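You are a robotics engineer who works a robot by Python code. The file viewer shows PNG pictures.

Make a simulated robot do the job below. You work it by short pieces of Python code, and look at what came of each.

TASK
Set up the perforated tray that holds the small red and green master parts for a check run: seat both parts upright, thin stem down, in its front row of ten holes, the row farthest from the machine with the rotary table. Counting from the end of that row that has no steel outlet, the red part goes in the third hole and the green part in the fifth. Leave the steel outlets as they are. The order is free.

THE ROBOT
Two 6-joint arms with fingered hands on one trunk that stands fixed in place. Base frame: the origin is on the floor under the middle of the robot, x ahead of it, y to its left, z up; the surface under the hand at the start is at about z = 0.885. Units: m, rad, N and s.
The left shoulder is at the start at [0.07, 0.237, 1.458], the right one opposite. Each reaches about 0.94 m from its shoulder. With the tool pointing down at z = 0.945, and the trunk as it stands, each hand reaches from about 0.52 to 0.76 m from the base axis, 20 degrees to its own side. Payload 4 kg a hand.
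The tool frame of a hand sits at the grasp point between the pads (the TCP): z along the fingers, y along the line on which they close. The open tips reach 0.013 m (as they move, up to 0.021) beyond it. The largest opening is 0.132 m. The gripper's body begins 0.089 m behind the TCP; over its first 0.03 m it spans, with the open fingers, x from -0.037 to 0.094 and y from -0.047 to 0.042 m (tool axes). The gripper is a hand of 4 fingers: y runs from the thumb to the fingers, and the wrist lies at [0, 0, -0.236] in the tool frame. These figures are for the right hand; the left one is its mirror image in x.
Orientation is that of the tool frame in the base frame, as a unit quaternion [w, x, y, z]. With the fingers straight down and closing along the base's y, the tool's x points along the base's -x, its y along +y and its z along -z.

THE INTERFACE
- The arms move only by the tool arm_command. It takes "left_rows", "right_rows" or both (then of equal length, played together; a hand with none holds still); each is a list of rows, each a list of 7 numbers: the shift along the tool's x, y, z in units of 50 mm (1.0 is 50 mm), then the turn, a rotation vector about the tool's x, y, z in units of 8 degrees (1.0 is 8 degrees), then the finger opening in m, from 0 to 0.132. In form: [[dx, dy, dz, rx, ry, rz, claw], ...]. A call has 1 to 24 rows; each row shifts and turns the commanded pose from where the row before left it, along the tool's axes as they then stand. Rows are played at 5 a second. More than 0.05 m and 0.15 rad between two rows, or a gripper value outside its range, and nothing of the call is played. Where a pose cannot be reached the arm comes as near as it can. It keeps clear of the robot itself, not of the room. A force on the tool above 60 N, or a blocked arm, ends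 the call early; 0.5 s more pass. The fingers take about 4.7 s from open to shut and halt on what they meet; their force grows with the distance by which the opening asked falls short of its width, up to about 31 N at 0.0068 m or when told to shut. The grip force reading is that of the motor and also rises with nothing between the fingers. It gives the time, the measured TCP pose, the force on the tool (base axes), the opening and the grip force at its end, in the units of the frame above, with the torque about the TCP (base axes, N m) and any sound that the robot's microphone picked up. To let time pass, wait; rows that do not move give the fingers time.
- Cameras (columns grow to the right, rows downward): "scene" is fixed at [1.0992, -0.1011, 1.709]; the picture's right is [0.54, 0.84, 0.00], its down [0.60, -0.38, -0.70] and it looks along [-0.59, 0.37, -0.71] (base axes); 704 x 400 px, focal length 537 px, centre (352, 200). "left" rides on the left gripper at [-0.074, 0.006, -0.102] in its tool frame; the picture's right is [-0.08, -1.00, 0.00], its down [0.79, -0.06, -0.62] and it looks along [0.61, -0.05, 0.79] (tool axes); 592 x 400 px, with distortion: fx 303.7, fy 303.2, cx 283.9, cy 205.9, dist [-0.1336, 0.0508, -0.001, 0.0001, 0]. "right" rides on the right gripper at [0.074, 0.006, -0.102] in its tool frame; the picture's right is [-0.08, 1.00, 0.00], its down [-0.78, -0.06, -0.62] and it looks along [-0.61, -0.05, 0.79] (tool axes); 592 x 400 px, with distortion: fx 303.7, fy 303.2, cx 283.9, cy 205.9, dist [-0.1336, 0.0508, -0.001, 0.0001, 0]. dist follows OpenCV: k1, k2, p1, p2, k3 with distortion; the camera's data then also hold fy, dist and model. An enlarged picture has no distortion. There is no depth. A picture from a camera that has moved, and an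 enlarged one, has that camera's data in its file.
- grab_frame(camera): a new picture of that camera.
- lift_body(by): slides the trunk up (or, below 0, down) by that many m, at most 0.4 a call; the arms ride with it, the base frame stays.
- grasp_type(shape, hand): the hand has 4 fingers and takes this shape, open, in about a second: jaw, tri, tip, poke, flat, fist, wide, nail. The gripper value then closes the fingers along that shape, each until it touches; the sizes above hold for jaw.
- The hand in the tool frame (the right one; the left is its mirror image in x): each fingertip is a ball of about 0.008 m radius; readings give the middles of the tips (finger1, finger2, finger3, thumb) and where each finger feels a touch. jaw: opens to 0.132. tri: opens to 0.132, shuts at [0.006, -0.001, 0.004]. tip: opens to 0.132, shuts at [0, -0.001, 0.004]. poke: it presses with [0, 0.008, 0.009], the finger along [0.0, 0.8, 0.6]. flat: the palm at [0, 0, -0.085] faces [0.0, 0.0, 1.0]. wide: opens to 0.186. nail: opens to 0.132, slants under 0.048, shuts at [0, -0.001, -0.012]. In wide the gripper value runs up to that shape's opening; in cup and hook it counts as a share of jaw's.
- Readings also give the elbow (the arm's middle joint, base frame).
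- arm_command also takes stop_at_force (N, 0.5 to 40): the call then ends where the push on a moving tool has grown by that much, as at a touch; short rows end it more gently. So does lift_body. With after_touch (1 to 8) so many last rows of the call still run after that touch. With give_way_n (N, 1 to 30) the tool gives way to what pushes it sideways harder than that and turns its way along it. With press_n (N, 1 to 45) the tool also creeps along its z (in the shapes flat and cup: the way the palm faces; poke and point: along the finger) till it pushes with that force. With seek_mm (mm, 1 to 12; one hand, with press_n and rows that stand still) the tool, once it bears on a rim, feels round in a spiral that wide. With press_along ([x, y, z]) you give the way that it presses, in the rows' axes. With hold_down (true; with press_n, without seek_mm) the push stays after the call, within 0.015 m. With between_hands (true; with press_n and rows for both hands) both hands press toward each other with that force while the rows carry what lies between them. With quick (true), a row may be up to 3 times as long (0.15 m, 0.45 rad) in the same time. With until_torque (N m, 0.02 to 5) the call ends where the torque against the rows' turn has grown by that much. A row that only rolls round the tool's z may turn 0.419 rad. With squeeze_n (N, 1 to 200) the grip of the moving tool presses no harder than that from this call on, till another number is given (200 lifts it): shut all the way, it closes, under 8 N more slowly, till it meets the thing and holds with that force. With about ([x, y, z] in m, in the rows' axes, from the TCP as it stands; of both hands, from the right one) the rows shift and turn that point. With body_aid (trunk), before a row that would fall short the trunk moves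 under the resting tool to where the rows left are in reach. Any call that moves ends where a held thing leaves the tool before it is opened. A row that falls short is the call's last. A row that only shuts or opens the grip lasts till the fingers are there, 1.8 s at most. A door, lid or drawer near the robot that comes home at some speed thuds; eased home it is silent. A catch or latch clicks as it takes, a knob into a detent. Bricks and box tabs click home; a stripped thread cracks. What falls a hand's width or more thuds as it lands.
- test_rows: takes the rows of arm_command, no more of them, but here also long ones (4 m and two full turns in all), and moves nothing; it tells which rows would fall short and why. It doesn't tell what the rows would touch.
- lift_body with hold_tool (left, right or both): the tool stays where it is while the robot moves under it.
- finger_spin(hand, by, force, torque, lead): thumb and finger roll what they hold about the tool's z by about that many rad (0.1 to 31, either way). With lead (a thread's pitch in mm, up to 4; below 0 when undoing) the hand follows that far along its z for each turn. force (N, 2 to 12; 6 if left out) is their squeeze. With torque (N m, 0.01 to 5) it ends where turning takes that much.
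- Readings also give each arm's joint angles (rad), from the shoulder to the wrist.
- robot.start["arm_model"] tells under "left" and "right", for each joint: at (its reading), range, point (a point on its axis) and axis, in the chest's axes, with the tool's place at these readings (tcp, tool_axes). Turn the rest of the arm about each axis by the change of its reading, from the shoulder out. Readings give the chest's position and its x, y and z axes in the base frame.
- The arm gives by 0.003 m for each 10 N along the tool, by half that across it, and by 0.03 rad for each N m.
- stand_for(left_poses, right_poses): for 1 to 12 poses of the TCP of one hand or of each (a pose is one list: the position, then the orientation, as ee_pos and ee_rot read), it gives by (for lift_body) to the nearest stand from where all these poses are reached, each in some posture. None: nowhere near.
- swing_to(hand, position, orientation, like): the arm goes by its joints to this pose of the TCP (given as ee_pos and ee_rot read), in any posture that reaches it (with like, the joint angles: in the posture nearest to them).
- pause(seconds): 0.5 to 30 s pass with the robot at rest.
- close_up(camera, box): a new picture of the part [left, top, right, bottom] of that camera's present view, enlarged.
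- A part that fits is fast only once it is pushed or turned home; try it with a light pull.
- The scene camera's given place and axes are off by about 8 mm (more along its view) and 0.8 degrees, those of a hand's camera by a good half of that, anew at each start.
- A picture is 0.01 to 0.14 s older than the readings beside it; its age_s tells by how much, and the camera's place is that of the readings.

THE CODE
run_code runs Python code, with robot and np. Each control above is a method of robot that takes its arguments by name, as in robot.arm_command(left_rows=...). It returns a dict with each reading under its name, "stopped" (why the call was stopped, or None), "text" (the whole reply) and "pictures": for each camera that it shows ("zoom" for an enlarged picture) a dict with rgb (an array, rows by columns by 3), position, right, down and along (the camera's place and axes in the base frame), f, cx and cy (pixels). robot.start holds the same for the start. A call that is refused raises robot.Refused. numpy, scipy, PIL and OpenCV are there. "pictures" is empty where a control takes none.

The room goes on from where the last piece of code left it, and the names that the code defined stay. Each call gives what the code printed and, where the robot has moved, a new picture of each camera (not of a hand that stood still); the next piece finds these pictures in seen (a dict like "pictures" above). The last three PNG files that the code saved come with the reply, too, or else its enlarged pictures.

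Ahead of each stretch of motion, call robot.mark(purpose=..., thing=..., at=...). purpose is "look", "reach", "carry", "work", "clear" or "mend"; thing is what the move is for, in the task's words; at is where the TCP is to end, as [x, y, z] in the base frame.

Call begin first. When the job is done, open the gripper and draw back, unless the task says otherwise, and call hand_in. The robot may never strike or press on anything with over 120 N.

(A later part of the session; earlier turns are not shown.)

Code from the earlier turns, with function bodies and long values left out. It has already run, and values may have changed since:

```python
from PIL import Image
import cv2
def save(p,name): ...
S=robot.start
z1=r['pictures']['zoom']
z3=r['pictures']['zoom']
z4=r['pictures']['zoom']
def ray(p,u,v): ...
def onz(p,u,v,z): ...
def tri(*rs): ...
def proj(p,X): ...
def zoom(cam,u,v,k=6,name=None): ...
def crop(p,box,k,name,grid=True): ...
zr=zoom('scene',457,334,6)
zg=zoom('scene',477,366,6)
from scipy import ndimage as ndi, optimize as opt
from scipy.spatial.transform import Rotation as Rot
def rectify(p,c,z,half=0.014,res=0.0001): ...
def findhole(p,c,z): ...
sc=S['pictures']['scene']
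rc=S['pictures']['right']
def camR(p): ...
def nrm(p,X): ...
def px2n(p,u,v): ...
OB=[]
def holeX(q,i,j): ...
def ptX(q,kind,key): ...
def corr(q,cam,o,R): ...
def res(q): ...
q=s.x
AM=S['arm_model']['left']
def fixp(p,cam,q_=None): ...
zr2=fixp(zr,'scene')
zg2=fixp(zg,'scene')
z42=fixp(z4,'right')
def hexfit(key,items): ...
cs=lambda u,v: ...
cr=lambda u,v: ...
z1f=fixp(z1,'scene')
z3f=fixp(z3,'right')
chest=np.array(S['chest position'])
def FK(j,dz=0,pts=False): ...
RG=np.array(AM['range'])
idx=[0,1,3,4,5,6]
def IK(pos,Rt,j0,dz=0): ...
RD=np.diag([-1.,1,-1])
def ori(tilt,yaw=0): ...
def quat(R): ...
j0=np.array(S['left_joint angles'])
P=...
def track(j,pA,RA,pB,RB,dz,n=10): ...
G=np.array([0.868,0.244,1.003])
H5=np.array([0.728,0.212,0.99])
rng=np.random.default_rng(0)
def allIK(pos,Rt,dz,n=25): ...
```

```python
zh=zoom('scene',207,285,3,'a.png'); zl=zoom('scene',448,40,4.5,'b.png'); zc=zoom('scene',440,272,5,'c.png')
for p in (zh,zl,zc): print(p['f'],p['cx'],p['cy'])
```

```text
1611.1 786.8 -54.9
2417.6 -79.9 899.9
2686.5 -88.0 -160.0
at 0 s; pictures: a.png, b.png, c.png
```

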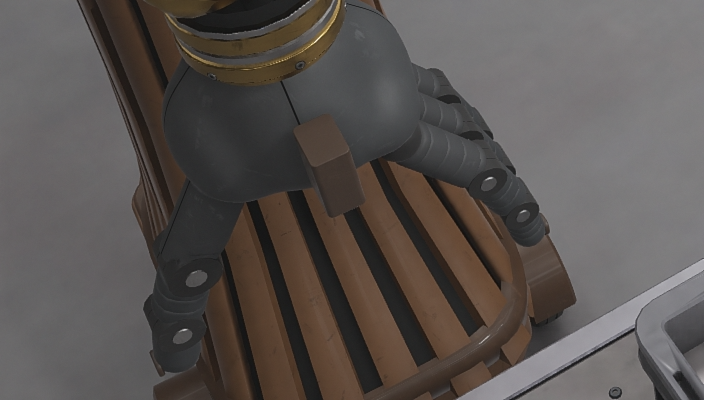

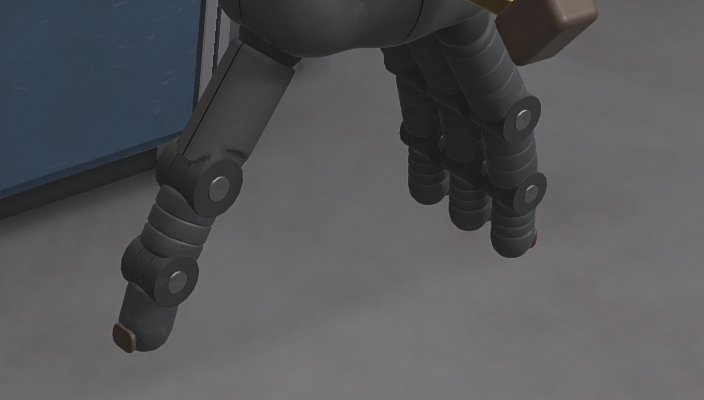

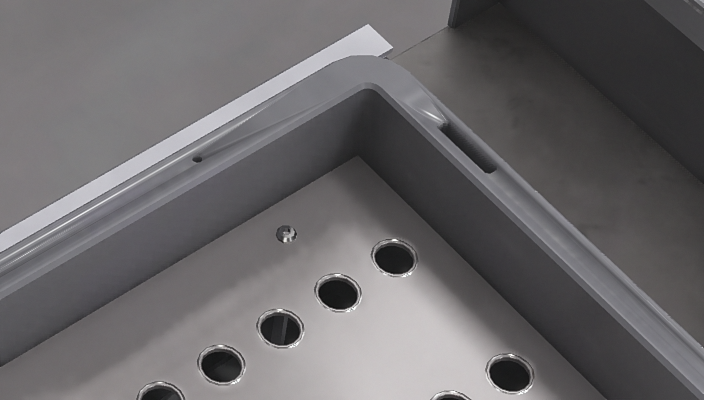

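```python
zcf=fixp(zc,'scene'); cb=onz(zcf,358,156,q[20]); print('corner bottom',cb, onz(zcf,0,365,q[20]),onz(zcf,620,398,q[20]))
for z in (1.0,1.005,1.01,1.015): print(z,onz(zcf,370,80,z),onz(zcf,0,295,z),onz(zcf,690,380,z),'outer',onz(zcf,0,255,z),onz(zcf,700,345,z))
def q2R(w): return Rot.from_quat([w[1],w[2],w[3],w[0]]).as_matrix()
def onplane(p,u,v,P0,n):
    o,d=ray(p,u,v); return o+d*((P0-o)@n)/(d@n)
Rl=q2R(S['left_ee_rot']); pl=np.array(S['left_ee_pos']); lc=S['pictures']['left']; zlf=fixp(zl,'scene')
for n,a,b in (('f1 pip',(522,120),(62,179)),('f1 dip',(531,193),(85,128)),('th pip',(220,188),(459,254)),('th dip',(177,281),(456,201))):
    X,e=tri(ray(zlf,*a),ray(lc,*b)); print(n,Rl.T@(X-pl),e)
scf=fixp(sc,'scene')
print('post',onz(scf,648,305,0),onz(scf,648,305,0.885),'guard',[onz(scf,*a,1.0) for a in((465,197),(480,190),(690,385))], onz(scf,460,237,0.885), 'pin',onz(scf,575,238,0.95))
for dz,t in ((-0.08,36),(-0.08,38),(-0.1,36),(-0.2,30),(-0.2,32)):
    print(dz,t,IK(G,ori(t),[.9,0,0,.8,0,-1,1.56],dz),IK(G+[0,0,.03],ori(t),[.9,0,0,.8,0,-1,1.56],dz)[1])
for yaw in (-90,-60,-45,-30,30,45,60,90):
    print(yaw,[ (np.round(j,2),round(e,4)) for j,e in (IK(Hh,ori(38,yaw),[.6,0,0,1.2,0,-1.3,1.56],-0.08) for Hh in (H5,))])
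```

```text
corner bottom [0.6842 0.3292 0.9746] [0.6882 0.1765 0.9746] [0.8068 0.3375 0.9746]
1.0 [0.6746 0.3388 1.    ] [0.68   0.1816 1.    ] [0.8236 0.3452 1.    ] outer [0.6669 0.1903 1.    ] [0.8158 0.3571 1.    ]
1.005 [0.6776 0.3356 1.005 ] [0.6829 0.1795 1.005 ] [0.8255 0.342  1.005 ] outer [0.6699 0.1882 1.005 ] [0.8177 0.3538 1.005 ]
1.01 [0.6805 0.3325 1.01  ] [0.6858 0.1775 1.01  ] [0.8274 0.3389 1.01  ] outer [0.6729 0.1861 1.01  ] [0.8197 0.3506 1.01  ]
1.015 [0.6834 0.3294 1.015 ] [0.6887 0.1755 1.015 ] [0.8293 0.3357 1.015 ] outer [0.6759 0.1841 1.015 ] [0.8216 0.3473 1.015 ]
f1 pip [-0.0358  0.0548 -0.0452] [0.0003346056161932019, 0.00033460561619326587]
f1 dip [-0.0335  0.068  -0.0126] [0.0006988309533115815, 0.000698830953311455]
th pip [-0.01   -0.0537 -0.0391] [0.0014844961501134738, 0.0014844961501131505]
th dip [-0.0088 -0.068  -0.0082] [0.0014017809950788325, 0.001401780995078695]
post [0.7183 1.4299 0.    ] [0.913  0.6368 0.885 ] guard [array([0.5992, 0.4522, 1.    ]), array([0.6003, 0.4888, 1.    ]), array([1.0535, 0.4692, 1.    ])] [0.6025 0.4572 0.885 ] pin [0.7596 0.5919 0.95  ]
-0.08 36 (array([ 0.9881,  0.0126,  0.    ,  0.6368,  0.0143, -0.9968,  1.5584]), np.float64(9.27605393288548e-14)) 3.0531234907211643e-10
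-0.08 38 (array([ 0.9499,  0.0128,  0.    ,  0.6955,  0.015 , -0.9823,  1.5586]), np.float64(6.065630175430878e-10)) 2.371297991298155e-13
-0.1 36 (array([ 0.9873,  0.0129,  0.    ,  0.6967,  0.014 , -1.0558,  1.5592]), np.float64(1.7804979109327675e-10)) 1.5805506128143947e-10
-0.2 30 (array([ 1.1713,  0.0128,  0.    ,  0.6671,  0.0106, -1.315 ,  1.5602]), np.float64(7.172911157675911e-09)) 8.237138111355345e-14
-0.2 32 (array([ 1.1284,  0.0131,  0.    ,  0.7407,  0.0115, -1.3108,  1.5606]), np.float64(2.691264241311147e-10)) 3.1485078809379248e-09
-90 [(array([ 1.08,  0.18,  0.  ,  0.38,  0.74, -1.6 , -0.19]), np.float64(0.0))]
-60 [(array([ 0.69,  0.19,  0.  ,  1.11,  0.75, -1.5 ,  0.49]), np.float64(0.0))]
-45 [(array([ 0.59,  0.17,  0.  ,  1.3 ,  0.62, -1.42,  0.78]), np.float64(0.0))]
-30 [(array([ 0.51,  0.11,  0.  ,  1.42,  0.43, -1.36,  1.06]), np.float64(0.0))]
30 [(array([ 0.52, -0.22,  0.  ,  1.39, -0.54, -1.35,  2.11]), np.float64(0.0))]
45 [(array([ 0.6 , -0.26,  0.  ,  1.25, -0.72, -1.41,  2.41]), np.float64(0.0))]
60 [(array([ 0.71, -0.27,  0.  ,  1.05, -0.82, -1.5 ,  2.71]), np.float64(0.0))]
90 [(array([ 0.83, -0.25,  0.  ,  0.9 , -0.79, -1.69,  3.  ]), np.float64(0.0477))]
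at 0 s; pictures: none, as the robot has not moved
```

```python
robot.mark(purpose='reach',thing='red master part',at=[0.812,0.254,1.0])
def show(r,h='left'):
    for k in ('stopped','time',h+'_ee_pos',h+'_ee_rot',h+'_ft_force',h+'_gripper_width',h+'_gripper_force',h+'_fingertips',h+'_joint angles','chest position'):
        print(k,r.get(k))
    for k in r:
        if 'touch' in k or 'sound' in k or 'feel' in k: print(k,r[k])
r=robot.grasp_type(shape='tip',hand='left'); print(r['text']); cur=r
zl=zoom('scene',452,45,4,'a.png'); lc=robot.grab_frame(camera='left')['pictures']['left']; save(lc,'b.png'); print(zl['f'],zl['cx'],zl['cy'])
```

```text
time: 0.9
left_ee_pos: [0.5139, 0.4237, 1.2704]
left_ee_rot: [0.0, 0.0, 1.0, 0.0]
left_ft_force: [0.1, 0.3, -0.1]
left_moment: [0.0, -0.03, -0.02]
left_gripper_width: 0.132
left_gripper_force: 0.2
left_shape: tip
left_fingertips: [[-0.0234, 0.1004, -0.0108], [0.0, 0.0741, 0.0053], [0.0227, 0.1003, -0.0104], [0.0001, -0.0757, 0.0026]]
left_joint angles: [-0.48, 2.498, 0.0, 1.801, 2.403, -0.913, 1.744]
left_elbow: [0.2312, 0.4512, 1.6955]
right_ee_pos: [0.6639, -0.0639, 1.1406]
right_ee_rot: [0.001, 0.0, 1.0, 0.0]
right_ft_force: [-0.3, -0.5, 0.0]
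right_moment: [-0.01, -0.03, 0.02]
right_gripper_width: 0.1317
right_gripper_force: 0.0
right_shape: jaw
right_fingertips: [[0.0225, 0.0737, 0.0049], [0.0002, 0.0748, 0.0045], [-0.023, 0.075, 0.0049], [-0.0003, -0.0751, 0.0041]]
right_joint angles: [0.853, -0.333, 0.0, 1.143, -0.239, -2.011, -1.419]
right_elbow: [0.3471, -0.1188, 1.2587]
trunk travel left (down, up): [-0.94, 0.0]
chest position: [0.0002, -0.0008, 1.4575]
chest axes: [[1.0, -0.0001, -0.0004], [0.0001, 1.0, -0.0001], [0.0004, 0.0001, 1.0]]
2149.2 -48.0 800.0
at 1 s; pictures: scene, a.png, b.png
```

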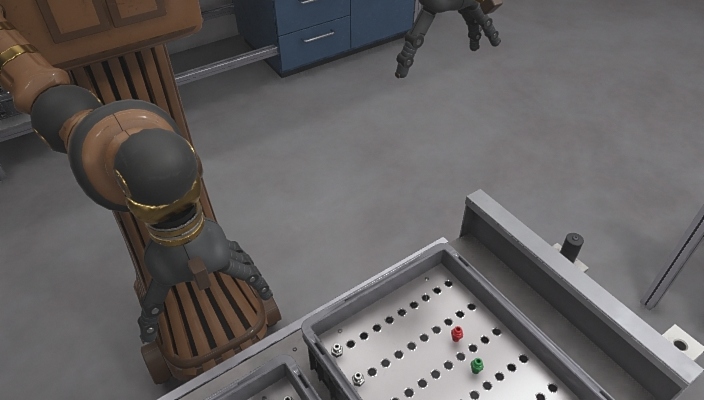

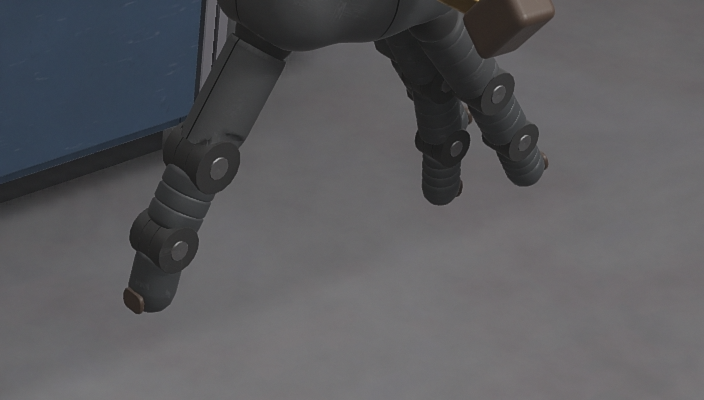

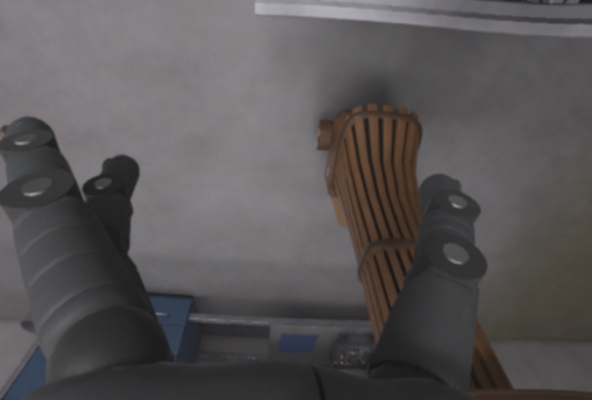

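```python
FL=np.diag([-1.,-1,1])
def orif(t,yaw=0): return ori(t,yaw)@FL
def handpts(w):
    h=w/2+0.008; f=(h-0.008)/0.066
    pip=0.032+0.022*f; dip=0.017+0.051*f; tz=0.005+0.008*4*f*(1-f)
    ch={'f2':[(0,.032,-.086),(0,pip,-.040),(0,dip,tz-.015),(0,h,tz)],
        'th':[(0,-.034,-.086),(0,-pip-.002,-.040),(0,-dip-.002,tz-.016),(0,-h-.002,tz-.001)],
        'f1':[(-.023,.032,-.086),(-.023,.064,-.050),(-.023,.088,-.024),(-.023,.1,-.0106)],
        'f3':[(.023,.032,-.086),(.023,.064,-.050),(.023,.088,-.024),(.023,.1,-.0106)]}
    out={}
    for n,c in ch.items():
        c=np.c_[np.array(c),[.012,.0115,.010,.008]]
        out[n]=np.vstack([np.linspace(c[k],c[k+1],10) for k in range(3)])
    g=lambda x,y,z:np.array([[a,b,c,0] for a in np.linspace(*x,9) for b in np.linspace(*y,7) for c in np.linspace(*z,5)])
    out['palm']=g((-.04,.04),(-.047,.047),(-.138,-.085)); out['cam']=g((-.094,-.04),(-.015,.025),(-.125,-.089))
    return out,np.array([0,-0.001,tz-0.0005])
def boxd(P,lo,hi):
    d=np.maximum(np.array(lo)-P,P-np.array(hi)); return np.linalg.norm(np.maximum(d,0),axis=1)+np.minimum(d.max(1),0)
def clear(pinch,R,w,extra=()):
    hp,pp=handpts(w); a=q[21]; Rz=Rot.from_euler('z',a).as_matrix(); o=holeX(q,0,0); out={}
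    for n,c in hp.items():
        W=(c[:,:3]-pp)@R.T+pinch; P=(W-o)@Rz
        ds=[boxd(P,(-.056,-.26,-.1),(-.040,.035,.042)),boxd(P,(-.056,.019,-.1),(.34,.035,.042)),boxd(P,(-.056,-.26,-.1),(.34,-.244,.042))]
        ds+=[boxd(P,(i*.056-.01,-.235,0),(i*.056+.01,-.215,.019)) for i in range(4)]
        for e in extra:
            E=(np.array(e)-o)@Rz; ds.append(boxd(P,(E[0]-.01,E[1]-.01,0),(E[0]+.01,E[1]+.01,E[2])))
        if n not in('f2','th'): ds.append(P[:,2])
        out[n]=round(float((np.min(ds,0)-c[:,3]).min())*1000,1)
    return out
up=np.array([0,0,1.])
for t in (20,25,30,35,40):
    for yaw in (10,15,20,30):
        print(t,yaw,'boss',clear(holeX(q,0,4)+up*.0155,orif(t,yaw),.012),'open th',clear(holeX(q,0,4)+up*.0155,orif(t,yaw),.024)['th'],'hex',min(clear(holeX(q,0,4)+up*.010,orif(t,yaw),.017).values()))
```

```text
20 10 boss {'f2': 21.7, 'th': 13.4, 'f1': 5.0, 'f3': 23.9, 'palm': 46.8, 'cam': 50.6} open th 13.2 hex 2.7
20 15 boss {'f2': 24.6, 'th': 11.2, 'f1': 3.9, 'f3': 22.4, 'palm': 46.4, 'cam': 49.4} open th 10.8 hex 2.6
20 20 boss {'f2': 27.4, 'th': 9.1, 'f1': 3.9, 'f3': 24.0, 'palm': 46.4, 'cam': 48.0} open th 8.5 hex 2.6
20 30 boss {'f2': 33.2, 'th': 5.5, 'f1': 11.2, 'f3': 31.5, 'palm': 46.4, 'cam': 44.1} open th 4.6 hex 2.4
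25 10 boss {'f2': 18.2, 'th': 10.0, 'f1': 1.1, 'f3': 25.0, 'palm': 41.8, 'cam': 46.7} open th 9.8 hex -1.9
25 15 boss {'f2': 21.0, 'th': 7.8, 'f1': 2.9, 'f3': 23.6, 'palm': 40.6, 'cam': 45.1} open th 7.5 hex 2.4
25 20 boss {'f2': 24.0, 'th': 5.9, 'f1': 2.8, 'f3': 24.4, 'palm': 40.1, 'cam': 43.3} open th 5.3 hex 2.3
25 30 boss {'f2': 30.3, 'th': 2.6, 'f1': 10.0, 'f3': 31.3, 'palm': 40.1, 'cam': 38.6} open th 1.7 hex -0.8
30 10 boss {'f2': 14.4, 'th': 6.4, 'f1': -3.4, 'f3': 24.5, 'palm': 37.5, 'cam': 43.0} open th 6.2 hex -6.6
30 15 boss {'f2': 17.3, 'th': 4.4, 'f1': 1.7, 'f3': 24.8, 'palm': 35.3, 'cam': 41.3} open th 4.1 hex -1.8
30 20 boss {'f2': 20.3, 'th': 2.5, 'f1': 2.3, 'f3': 24.8, 'palm': 33.8, 'cam': 39.0} open th 2.1 hex -0.9
30 30 boss {'f2': 26.7, 'th': -0.3, 'f1': 8.9, 'f3': 31.1, 'palm': 33.3, 'cam': 33.5} open th -1.2 hex -4.0
35 10 boss {'f2': 10.3, 'th': 2.7, 'f1': -8.0, 'f3': 23.9, 'palm': 34.1, 'cam': 40.1} open th 2.6 hex -11.3
35 15 boss {'f2': 13.2, 'th': 0.9, 'f1': -3.2, 'f3': 26.1, 'palm': 30.9, 'cam': 37.7} open th 0.5 hex -7.0
35 20 boss {'f2': 16.0, 'th': -0.8, 'f1': 1.4, 'f3': 25.3, 'palm': 28.1, 'cam': 35.2} open th -1.1 hex -4.6
35 30 boss {'f2': 22.4, 'th': -3.4, 'f1': 8.1, 'f3': 30.7, 'palm': 26.0, 'cam': 28.8} open th -4.3 hex -7.2
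40 10 boss {'f2': 6.2, 'th': -1.1, 'f1': -11.5, 'f3': 23.4, 'palm': 31.1, 'cam': 28.7} open th -1.0 hex -14.4
40 15 boss {'f2': 8.7, 'th': -2.7, 'f1': -8.5, 'f3': 27.3, 'palm': 27.7, 'cam': 28.7} open th -3.0 hex -10.8
40 20 boss {'f2': 11.6, 'th': -4.2, 'f1': -4.1, 'f3': 25.8, 'palm': 23.5, 'cam': 28.7} open th -4.6 hex -8.4
40 30 boss {'f2': 17.8, 'th': -6.5, 'f1': 4.2, 'f3': 30.2, 'palm': 18.4, 'cam': 24.8} open th -7.3 hex -10.0
at 1 s; pictures: none, as the robot has not moved
```

```python
DZ=-0.22
Rpre=orif(26,25); redtop=ptX(q,'top','red')
Ppre=redtop-Rpre[:,2]*0.11
print(Ppre)
jp,e=IK(Ppre,Rpre,[1.0,0,0,1.0,0,-1.5,-1.3],DZ); print(jp,e)
for s_ in np.linspace(0,1,9):
    p,R,P=FK(j0+(jp-j0)*s_,0,True); print(round(s_,2),p,R[:,2],P[3])
for n,P,R in (('red',redtop,orif(22,25)),('h3',holeX(q,0,2)+up*.05,orif(22,20)),('h3',holeX(q,0,2)+up*.02,orif(22,20)),('green',ptX(q,'top','green')+[-.003,0,.003],orif(30,12)),('h5',holeX(q,0,4)+up*.025,orif(30,19))):
    print(n,IK(P,R,jp,DZ))
def rows_path(p0,R0,way,w0):
    """way: list of (pos,R,width,n): n rows, straight, to each"""
    rows=[];p,R,w=np.array(p0,float),R0,w0
    for pB,RB,wB,n in way:
        pA,RA,wA=p.copy(),R.copy(),w; rv=Rot.from_matrix(RB@RA.T).as_rotvec()
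        for k in range(1,n+1):
            pn=pA+(np.array(pB)-pA)*k/n; Rn=Rot.from_rotvec(rv*k/n).as_matrix()@RA; w=wA+(wB-wA)*k/n
            rows.append([*(R.T@(pn-p)/0.05),*(Rot.from_matrix(R.T@Rn).as_rotvec()/np.radians(8)),w]); p,R=pn,Rn
    return [[float(x) for x in r_] for r_ in rows]
pr=np.array(cur['right_ee_pos']); Rr=q2R(cur['right_ee_rot'])
for pitch,yaw,P in ((18,65,[0.735,-0.075,1.315]),(22,65,[0.74,-0.075,1.315]),(25,70,[0.74,-0.075,1.315])):
    Rt=Rot.from_euler('y',-pitch,degrees=True).as_matrix()@ori(15,yaw)
    rows=rows_path(pr,Rr,[(P,Rt,0.132,10)],0.132)
    print(pitch,yaw,robot.test_rows(right_rows=rows)['text'])
    cam=dict(rc); Rc=Rt@Rr.T@camR(rc); cam.update(position=np.array(P)+[0,0,DZ]+Rt@[0.074,0.006,-0.102],right=Rc[:,0],down=Rc[:,1],along=Rc[:,2])
    print(cam['position'],proj(cam,np.array([redtop,ptX(q,'top','green'),holeX(q,0,2),holeX(q,0,4)])).round())
```

```text
[0.7686 0.2333 1.1031]
[ 1.108  -0.0908  0.      1.2079 -0.2708 -1.9013 -1.2041] 2.0846398350687554e-09
0.0 [0.5137 0.4224 1.2709] [ 0.0002  0.0007 -1.    ] [0.2298 0.4508 1.6977]
0.12 [0.5224 0.5195 1.3049] [ 0.1727  0.0298 -0.9845] [0.1562 0.5308 1.6446]
0.25 [0.5239 0.601  1.3025] [ 0.3084  0.0756 -0.9483] [0.1091 0.5801 1.5539]
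0.38 [0.535  0.6505 1.2687] [ 0.3925  0.1193 -0.912 ] [0.1026 0.5938 1.4459]
0.5 [0.5685 0.6546 1.2207] [ 0.4277  0.1445 -0.8923] [0.1393 0.5702 1.3451]
0.62 [0.6257 0.6072 1.1835] [ 0.4281  0.1463 -0.8918] [0.209  0.512  1.2741]
0.75 [0.6942 0.5119 1.1818] [ 0.4108  0.1371 -0.9014] [0.2921 0.425  1.2476]
0.88 [0.7505 0.3813 1.2292] [ 0.3936  0.1422 -0.9082] [0.3643 0.3184 1.2684]
1.0 [0.7686 0.2333 1.3231] [ 0.3973  0.1853 -0.8988] [0.4032 0.2032 1.3265]
red (array([ 1.1309, -0.0321,  0.    ,  0.8562, -0.1821, -1.639 , -1.1525]), np.float64(4.0144816219268065e-11))
h3 (array([ 0.8942, -0.0088,  0.    ,  1.4112, -0.1458, -1.9397, -1.2939]), np.float64(9.910523119586574e-09))
h3 (array([ 0.843 , -0.0088,  0.    ,  1.4088, -0.1433, -1.8867, -1.2862]), np.float64(1.3045003274724113e-08))
green (array([ 1.2003, -0.0255,  0.    ,  0.6806, -0.1263, -1.3703, -1.3474]), np.float64(7.66790868917649e-14))
h5 (array([ 0.7657, -0.1524,  0.    ,  1.5174, -0.3176, -1.7826, -1.3082]), np.float64(2.694617464756986e-13))
18 65 right hand would fall short: row 2 (row 2: the arm would meet the robot's body; short by 0.014 m and 0.087 rad; another posture of the arm reaches the last pose; with body_aid the robot looks for a place from which the rows are in reach)
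right fingertips at the last pose, as now bent (base frame): [[0.665, -0.063, 1.281], [0.672, -0.042, 1.289], [0.68, -0.022, 1.298], [0.8, -0.106, 1.332]]
[ 0.666  -0.1612  1.156 ] [[365. 268.]
 [328. 264.]
 [428. 253.]
 [421. 238.]]
22 65 right hand would fall short: row 1, 2, 3, 4 (row 1: the arm would meet the robot's body; short by 0.007 m and 0.052 rad; another posture of the arm reaches the last pose; with body_aid the robot looks for a place from which the rows are in reach)
right fingertips at the last pose, as now bent (base frame): [[0.673, -0.063, 1.276], [0.68, -0.043, 1.285], [0.686, -0.022, 1.294], [0.804, -0.106, 1.337]]
[ 0.6669 -0.1612  1.1511] [[373. 265.]
 [336. 259.]
 [438. 254.]
 [432. 238.]]
25 70 right hand would fall short: row 1, 2, 3, 4, 5 (row 1: the arm would meet the robot's body; short by 0.011 m and 0.07 rad; another posture of the arm reaches the last pose; with body_aid the robot looks for a place from which the rows are in reach)
right fingertips at the last pose, as now bent (base frame): [[0.674, -0.069, 1.273], [0.679, -0.049, 1.281], [0.683, -0.028, 1.29], [0.805, -0.1, 1.341]]
[ 0.671  -0.1649  1.1504] [[357. 267.]
 [321. 257.]
 [422. 262.]
 [418. 246.]]
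at 1 s; pictures: scene
```

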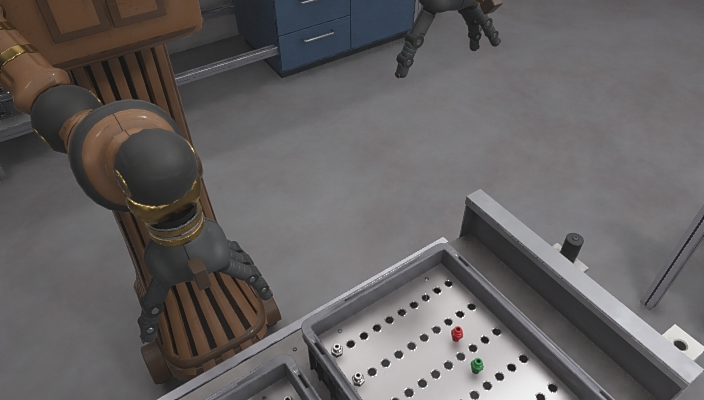

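```python
Pr=[0.745,-0.125,1.315]; Rt=Rot.from_euler('y',-16,degrees=True).as_matrix()@ori(15,76)
rows=rows_path(pr,Rr,[(Pr,Rt,0.132,10)],0.132)
tx=robot.test_rows(right_rows=rows)['text']; print(tx)
cam=dict(rc); Rc=Rt@Rr.T@camR(rc); cam.update(position=np.array(Pr)+[0,0,DZ]+Rt@[0.074,0.006,-0.102],right=Rc[:,0],down=Rc[:,1],along=Rc[:,2])
print(cam['position'],proj(cam,np.array([redtop,ptX(q,'top','green'),holeX(q,0,2),holeX(q,0,4)])).round())
print(max(np.linalg.norm(r_[3:6]) for r_ in rows)*np.radians(8))
if 'fall short' not in tx:
    robot.mark(purpose='clear',thing='right hand clear of the other tray, so the trunk can sink',at=Pr)
    cur=robot.arm_command(right_rows=rows); show(cur,'right')
```

```text
every row is in reach
right fingertips at the last pose, as now bent (base frame): [[0.673, -0.128, 1.283], [0.677, -0.106, 1.29], [0.68, -0.084, 1.298], [0.815, -0.142, 1.331]]
[ 0.6948 -0.2185  1.1632] [[332. 288.]
 [299. 282.]
 [389. 278.]
 [386. 265.]]
0.1416315692532238
stopped None
time 3.4
right_ee_pos [0.7452, -0.125, 1.3152]
right_ee_rot [0.21, -0.617, 0.759, -0.005]
right_ft_force [-0.2, -0.3, 0.6]
right_gripper_width 0.1317
right_gripper_force 0.1
right_fingertips [[0.0225, 0.0737, 0.0049], [0.0002, 0.0748, 0.0045], [-0.023, 0.075, 0.0049], [-0.0003, -0.0751, 0.0041]]
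right_joint angles [1.084, -0.106, 0.0, 1.248, 0.188, -1.965, -2.745]
chest position [0.0007, -0.0004, 1.4571]
at 3 s; pictures: scene, right
```

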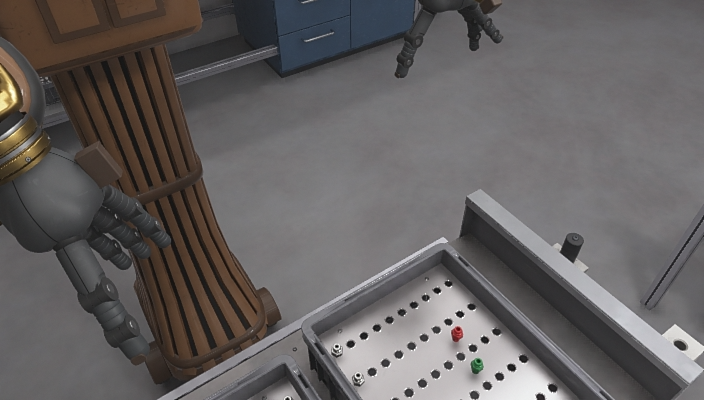

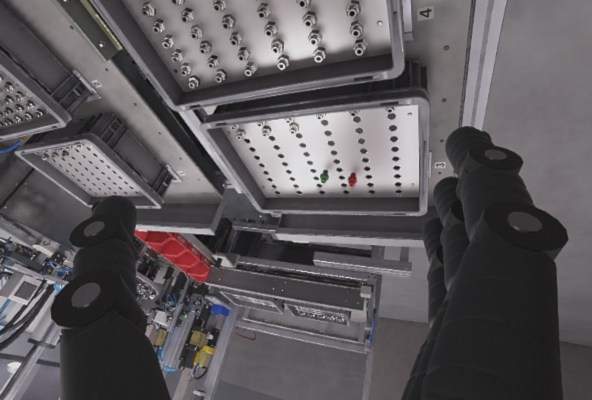

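```python
def addholes(cam,ijs,k=5,name='a.png',maxres=0.9):
    full=robot.grab_frame(camera=cam)['pictures'][cam]; ff=fixp(full,cam); vis=[]; n=0
    Hh,W=full['rgb'].shape[:2]
    for i,j in ijs:
        X=holeX(q,i,j)
        if (X-ff['position'])@ff['along']<0.03: continue
        u,v=proj(ff,X)[0]
        if not(15<u<W-15 and 15<v<Hh-15): continue
        p=zoom(cam,u,v,k); pf=fixp(p,cam); f=findhole(pf,X,q[20])
        if f is None or f[2]>maxres or abs(f[1]/q[23]-0.27)>0.012 or np.linalg.norm(f[0]-X)>0.010: continue
        OB.append((cam,np.array(p['position']),camR(p),'hole',(i,j),nrm(pf,f[0]))); n+=1
        print((i,j),((f[0]-X)[:2]*1000).round(1),round(f[1]*1000,2),round(f[2],2),end=' | '); vis.append(cv2.resize(f[3],(140,140)))
    print()
    if vis:
        while len(vis)%8: vis.append(np.zeros_like(vis[0]))
        if name: Image.fromarray(np.vstack([np.hstack(vis[k:k+8]) for k in range(0,len(vis),8)])).save(name)
    return full
def solve():
    global q
    s=opt.least_squares(res,q,x_scale=0.001,loss='soft_l1',f_scale=3); q=s.x
    sd=np.sqrt(np.diag(np.linalg.inv(s.jac.T@s.jac)))
    print(q[:18].reshape(3,6)); print(q[18:]); print(sd[18:]); print('cost',s.cost,len(OB),'maxres mm',np.abs(s.fun[:-18]).max()*.1)
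full=addholes('right',[(i,j) for i in range(5) for j in (0,2,4,6,8)],6)
solve()
Image.fromarray(full['rgb']).rotate(180).resize((1184,800),Image.LANCZOS).save('b.png')
```

```text
(0, 6) [-4.9  8.5] 6.86 0.44 | (1, 6) [-4.2  8.6] 6.8 0.51 | (2, 4) [-3.6  9.3] 6.81 0.4 | (2, 6) [-3.6  8.6] 6.83 0.42 | (3, 4) [-3.   9.5] 6.79 0.34 | (3, 6) [-2.9  8.7] 6.8 0.41 | (4, 4) [-2.2  9.4] 6.8 0.48 | (4, 6) [-2.2  8.9] 6.83 0.41 | 
[[-0.009  -0.0079 -0.0104  0.0086 -0.0062  0.0058]
 [ 0.0012 -0.0059 -0.0002  0.0022  0.004  -0.0041]
 [-0.      0.      0.     -0.     -0.      0.    ]]
[0.7187 0.3167 0.9695 0.0358 0.0567 0.0253 0.8077 0.2578 0.8645 0.248
 0.03  ]
[0.0012 0.0024 0.0037 0.0038 0.0003 0.0001 0.0014 0.0021 0.0017 0.002
 0.0003]
cost 9.678484715976104 46 maxres mm 0.11582916262228811
at 3 s; pictures: a.png, b.png
```

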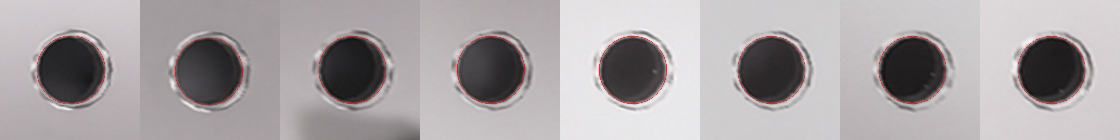

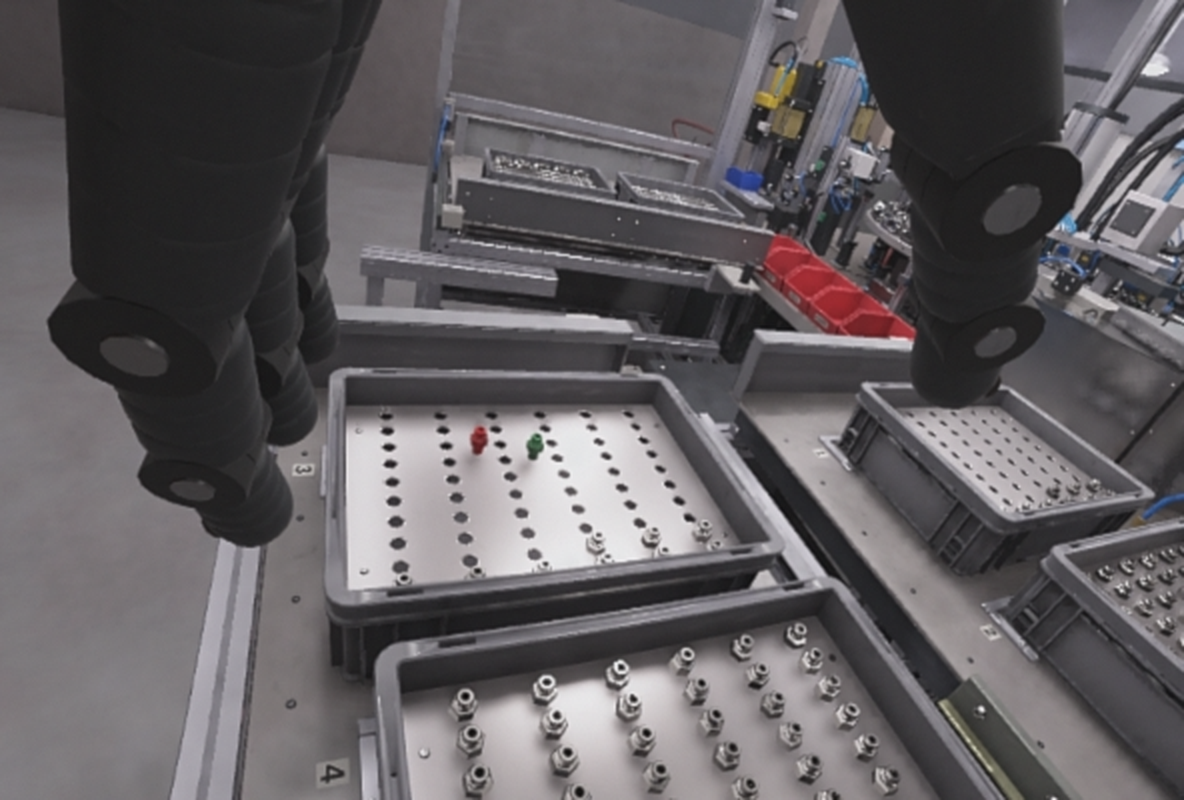

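```python
redtop=ptX(q,'top','red'); Rpre=orif(26,25); Ppre=redtop-Rpre[:,2]*0.11
jp,e=IK(Ppre,Rpre,jp,DZ); print(Ppre,jp,e)
robot.mark(purpose='reach',thing='red master part',at=[float(x) for x in redtop])
try:
    cur=robot.swing_to(hand='left',position=[float(x) for x in Ppre-[0,0,DZ]],orientation=[float(x) for x in quat(Rpre)],like=[float(x) for x in jp]); show(cur)
except robot.Refused as ex: print('refused',ex)
```

```text
[0.764  0.2374 1.0984] [ 1.0863 -0.0844  0.      1.2392 -0.2677 -1.9097 -1.2109] 4.742943014975701e-10
stopped None
time 11.4
left_ee_pos [0.764, 0.2381, 1.318]
left_ee_rot [-0.046, 0.952, 0.21, 0.22]
left_ft_force [0.0, -0.8, 0.6]
left_gripper_width 0.132
left_gripper_force 0.1
left_fingertips [[-0.0234, 0.1027, -0.0103], [0.0, 0.0741, 0.0053], [0.0229, 0.1022, -0.0113], [0.0005, -0.0752, 0.0038]]
left_joint angles [1.087, -0.084, 0.0, 1.246, -0.264, -1.916, -1.21]
chest position [0.0002, 0.0007, 1.4574]
at 11 s; pictures: scene, left
```

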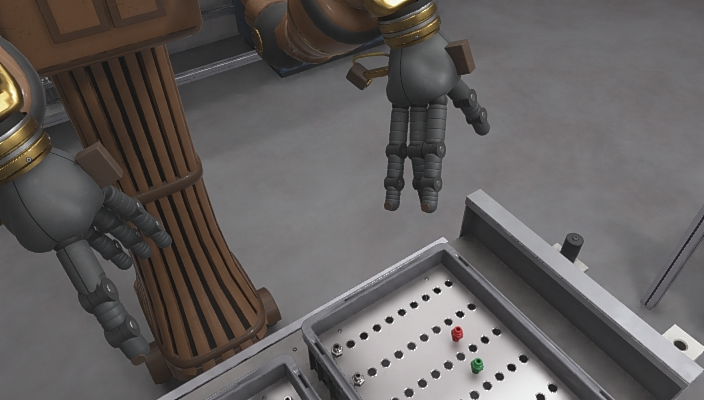

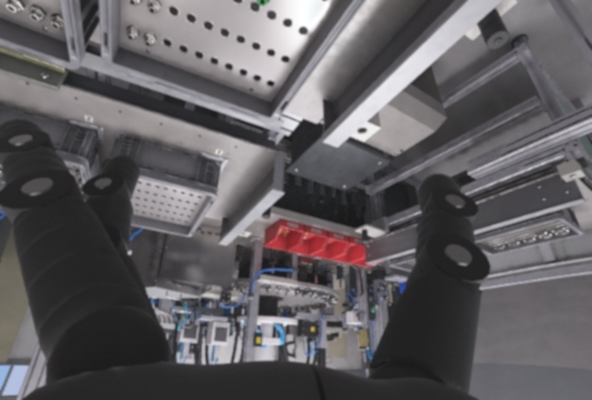

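```python
addholes('left',[(i,j) for i in (3,4,5) for j in (0,1,3,5)],6,'a.png')
solve()
cur=robot.lift_body(by=DZ); show(cur); print(cur['right_ee_pos'],cur['right_ft_force'])
```

```text
(3, 0) [-0.1 -0. ] 6.68 0.44 | (3, 1) [-0.   0.5] 6.69 0.34 | (4, 0) [-1.5  0.1] 6.74 0.59 | (4, 1) [-1.5  0.6] 6.65 0.32 | (4, 3) [-1.4  1.7] 6.61 0.34 | (4, 5) [-1.3  2.9] 6.57 0.45 | (5, 0) [-3.   0.1] 6.55 0.81 | (5, 1) [-3.   0.7] 6.6 0.59 | (5, 3) [-2.9  1.8] 6.57 0.53 | 
[[-0.008  -0.0058 -0.0075  0.0085 -0.006   0.0054]
 [ 0.0023 -0.0081  0.0027  0.0025  0.0042 -0.0044]
 [ 0.0029  0.0016 -0.0079 -0.0027 -0.0042 -0.0014]]
[0.7188 0.3181 0.9656 0.036  0.0568 0.0253 0.8078 0.2592 0.8646 0.2494
 0.03  ]
[0.001  0.0021 0.003  0.0031 0.0003 0.0001 0.0012 0.0018 0.0015 0.0017
 0.0003]
cost 15.677245285621042 55 maxres mm 0.11532549892475451
stopped None
time 14.7
left_ee_pos [0.7629, 0.2378, 1.0996]
left_ee_rot [-0.046, 0.952, 0.21, 0.22]
left_ft_force [-0.5, 0.3, 0.1]
left_gripper_width 0.132
left_gripper_force 0.0
left_fingertips [[-0.0234, 0.1027, -0.0103], [0.0, 0.0741, 0.0053], [0.0229, 0.1022, -0.0113], [0.0005, -0.0752, 0.0038]]
left_joint angles [1.086, -0.084, 0.0, 1.244, -0.262, -1.915, -1.21]
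chest position [0.0005, 0.001, 1.2376]
[0.7447, -0.1244, 1.0977] [-0.5, 0.7, 1.2]
at 15 s; pictures: scene, right, left, a.png
```

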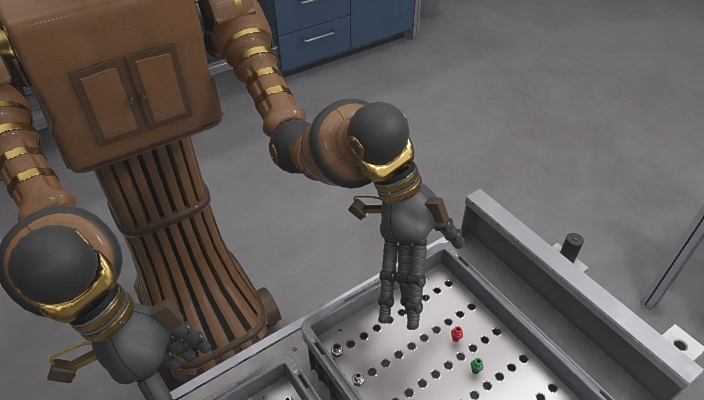

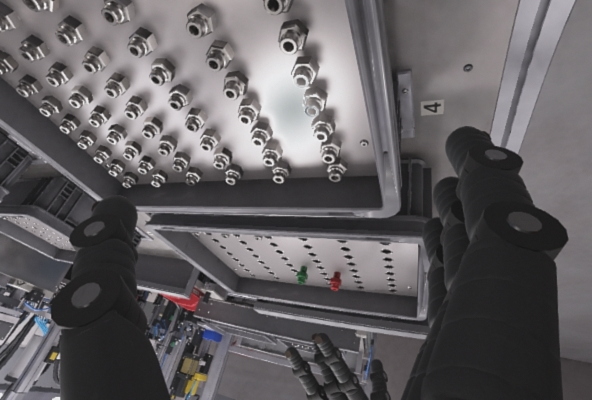

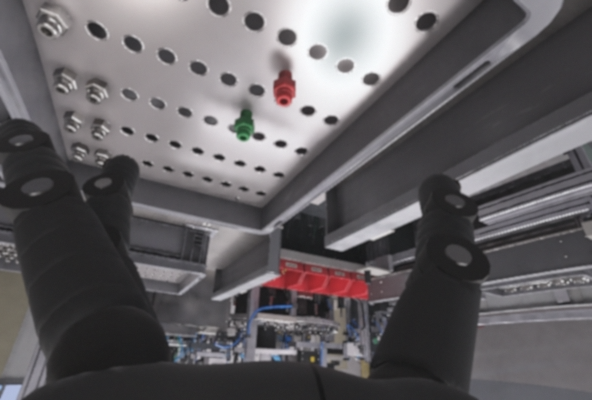

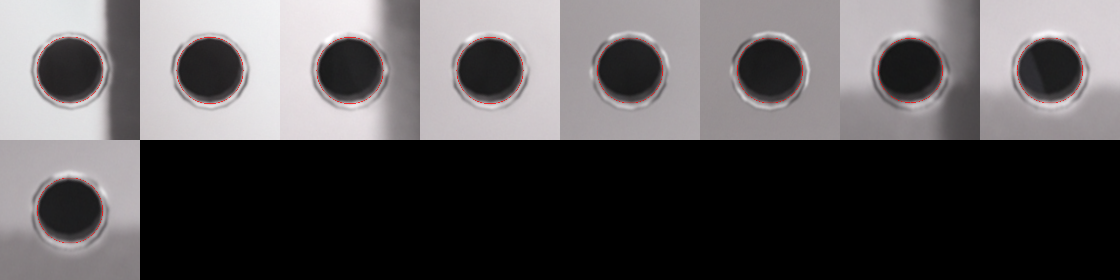

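```python
addholes('left',[(i,j) for i in (0,1,2,3) for j in (0,1,3,4,5,7)],3.5,None)
addholes('right',[(i,j) for i in (0,1,2,4) for j in (1,3,5)],6,None,1.2)
def ptX(q,kind,key):
    if kind=='hole': return holeX(q,*key)
    if kind=='pt': return np.array(key)
    k=24 if key=='red' else 26
    return np.array([q[k],q[k+1],q[20]+q[28]])
VW={}
def vkey(cam,o): return (cam,)+tuple(np.round(o,4))
def solve():
    global q,VW
    keys=sorted({vkey(c,o) for c,o,*_ in OB if c!='scene'}); ki={k:29+6*n for n,k in enumerate(keys)}
    def f(x):
        r=[];cache={}
        for cam,o,R,kind,key,n in OB:
            vk=vkey(cam,o)
            if vk not in cache:
                o2,R2=corr(x,cam,o,R)
                if vk in ki:
                    k=ki[vk]; o2=o2+x[k:k+3]; R2=R2@Rot.from_rotvec(x[k+3:k+6]).as_matrix()
                cache[vk]=o2,R2
            o2,R2=cache[vk]; c=R2.T@(ptX(x,kind,key)-o2)
            r+=list((c[:2]/c[2]-n)*c[2]/(0.0007 if kind=='pt' else 0.0001))
        nobs=len(r)
        r+=list(x[0:3]/np.array([.006,.006,.01]))+list(x[3:6]/0.01)
        for k in (6,12): r+=list(x[k:k+3]/0.004)+list(x[k+3:k+6]/0.007)
        for k in ki.values(): r+=list(x[k:k+3]/0.0003)+list(x[k+3:k+6]/0.001)
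        return np.array(r)
    s=opt.least_squares(f,np.r_[q[:29],np.zeros(6*len(keys))],x_scale=0.001,loss='soft_l1',f_scale=3); q=s.x[:29]
    VW={k:s.x[i:i+6] for k,i in ki.items()}
    sd=np.sqrt(np.diag(np.linalg.inv(s.jac.T@s.jac)))
    print(q[:18].reshape(3,6)); print(q[18:]); print(sd[18:29]); print('cost',s.cost,len(OB),'max',np.abs(s.fun).max())
    print('views',np.abs(s.x[29:].reshape(-1,6)).max(0))
    print('pts mm',[(o[0],(s.fun[2*i:2*i+2]*.7).round(1).tolist()) for i,o in enumerate(OB) if o[3]=='pt'])
solve()
def tips(r,h='left'): return np.array(r[h+'_ee_pos'])+np.array(r[h+'_fingertips'])@q2R(r[h+'_ee_rot']).T
def ball(p,X,rad=0.008):
    d=X-p['position']; L=np.linalg.norm(d); d/=L; a=np.cross(d,[0,0,1.]); a/=np.linalg.norm(a); b=np.cross(d,a)
    th=np.linspace(0,2*np.pi,40); rr=rad*np.sqrt(1-(rad/L)**2)
    return proj(p,X-d*rad**2/L+rr*(np.outer(np.cos(th),a)+np.outer(np.sin(th),b)))
def look(cam,X,k,name,balls=(),pts=(),up_=2):
    full=robot.grab_frame(camera=cam)['pictures'][cam]; u,v=proj(fixp(full,cam),X)[0]
    p=zoom(cam,u,v,k); pf=fixp(p,cam); im=cv2.resize(p['rgb'],None,fx=up_,fy=up_,interpolation=cv2.INTER_CUBIC)
    for B in balls:
        for a in ball(pf,B): cv2.circle(im,tuple(int(round(x)) for x in (a+.5)*up_-.5),1,(255,255,0),-1)
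    for P in pts:
        a=proj(pf,P)[0]; cv2.circle(im,tuple(int(round(x)) for x in (a+.5)*up_-.5),2,(0,255,255),-1)
    Image.fromarray(im).save(name); return p
T=tips(cur)
pa=look('scene',T.mean(0)*.6+T[3]*.4,3.2,'a.png',T); pb=look('right',T.mean(0),4,'b.png',T); pc=look('left',T[3],3,'c.png',T[3:])
```

```text
(0, 0) [-0.5  0.8] 6.82 0.44 | (1, 0) [-0.5  0.8] 6.83 0.4 | (1, 1) [-0.5  0.8] 6.71 0.33 | (1, 3) [-0.3  0.8] 6.84 0.34 | (1, 4) [-0.4  0.9] 6.81 0.36 | (2, 1) [-0.6  0.8] 6.78 0.49 | (2, 3) [-0.5  0.8] 6.68 0.41 | (2, 4) [-0.5  0.9] 6.74 0.35 | (2, 5) [-0.4  0.9] 6.71 0.52 | (2, 7) [-0.3  1. ] 6.68 0.74 | (3, 1) [-0.7  0.8] 6.72 0.69 | (3, 4) [-0.5  0.9] 6.63 0.73 | 
(0, 5) [-1.1 -3. ] 6.69 0.93 | (1, 5) [-1.4 -3. ] 6.66 0.94 | (2, 5) [-1.7 -2.9] 6.65 0.99 | 
[[-0.0077 -0.0051 -0.0086  0.0085 -0.0057  0.0063]
 [ 0.0022 -0.0083  0.0028  0.0026  0.0028 -0.0038]
 [ 0.0022  0.001  -0.0073 -0.0036 -0.0049 -0.0002]]
[0.7194 0.3186 0.9645 0.035  0.0569 0.0253 0.8086 0.2595 0.8655 0.2496
 0.0301]
[0.0012 0.0014 0.0029 0.0037 0.0001 0.0001 0.001  0.0013 0.0011 0.0014
 0.0002]
cost 15.00540459365781 70 max 2.0732764277192213
views [0.0002 0.0002 0.0001 0.0006 0.0007 0.0005]
pts mm []
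at 15 s; pictures: a.png, b.png, c.png
```

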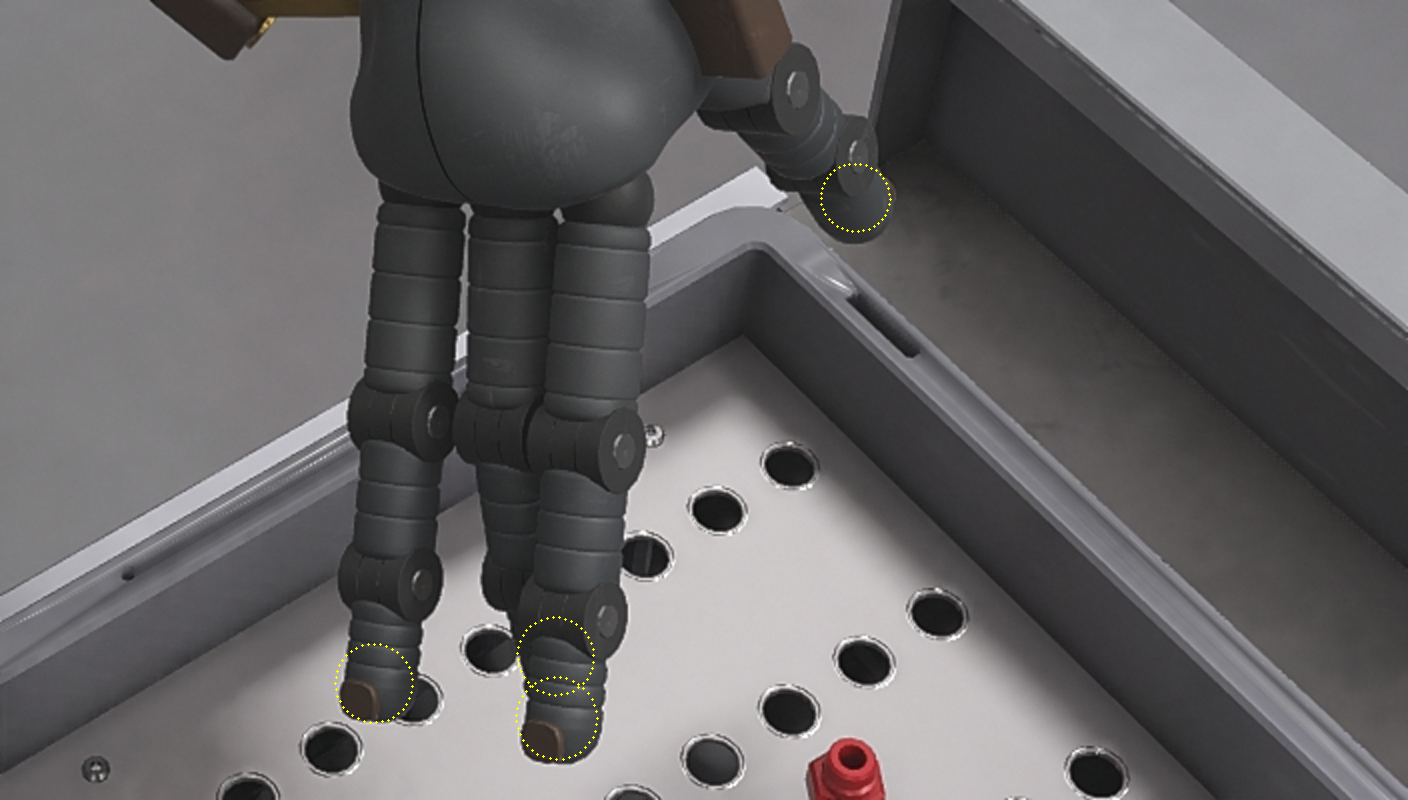

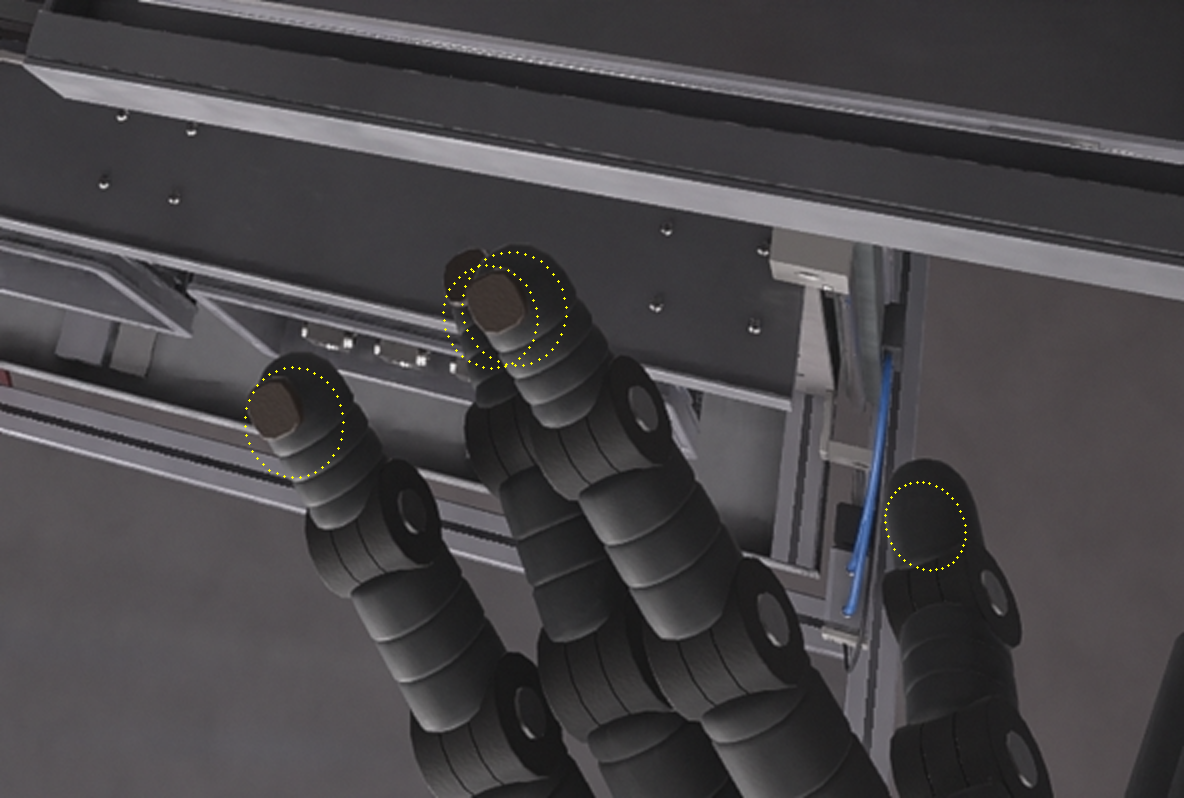

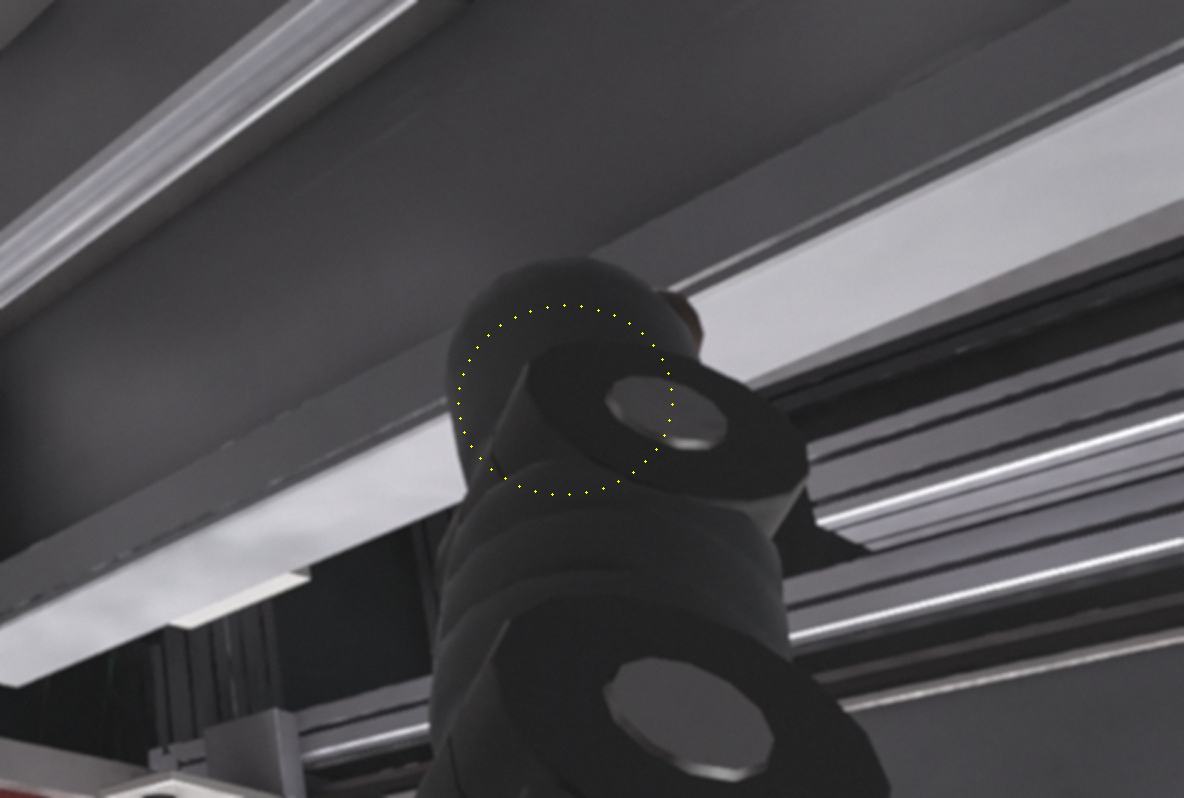

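```python
def addpt(cam,p,X,u,v,kind='pt'):
    OB.append((cam,np.array(p['position']),camR(p),kind,tuple(X) if kind=='pt' else X,px2n(p,(u+.5)/2-.5,(v+.5)/2-.5)))
addpt('scene',pa,T[0],380,682);addpt('scene',pa,T[2],563,722);addpt('scene',pa,T[3],856,204)
addpt('right',pb,T[2],303,408);addpt('right',pb,T[0],524,302);addpt('right',pb,T[3],930,508)
addpt('left',pc,T[3],572,369)
solve()
TR=tips(cur,'right')
pa=look('left',T[1],3,'a.png',T[:2]); pb=look('right',TR[3],3,'b.png',TR[3:])
rt,gt=ptX(q,'top','red'),ptX(q,'top','green')
pc=look('left',(rt+gt)/2-up*.012,4,'c.png',pts=[rt,gt,rt-up*q[28],gt-up*q[28]])
```

```text
[[-0.0099 -0.0062 -0.0102  0.0085 -0.0038  0.007 ]
 [ 0.0015 -0.0074  0.001   0.0019  0.002  -0.0024]
 [ 0.0011  0.003  -0.0086 -0.0032 -0.006   0.0007]]
[0.7198 0.3175 0.9669 0.0335 0.0568 0.0253 0.8088 0.2583 0.8656 0.2483
 0.0301]
[0.0004 0.0005 0.0005 0.002  0.0001 0.     0.0003 0.0005 0.0004 0.0005
 0.0002]
cost 20.775005237701993 77 max 2.1493589187450826
views [0.0002 0.0002 0.0001 0.0009 0.0006 0.0006]
pts mm [('scene', [-0.4, 0.9]), ('scene', [-0.4, -0.1]), ('scene', [0.2, -0.7]), ('right', [0.0, -0.2]), ('right', [-0.3, -1.4]), ('right', [0.2, 0.8]), ('left', [0.0, 0.7])]
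at 15 s; pictures: a.png, b.png, c.png
```

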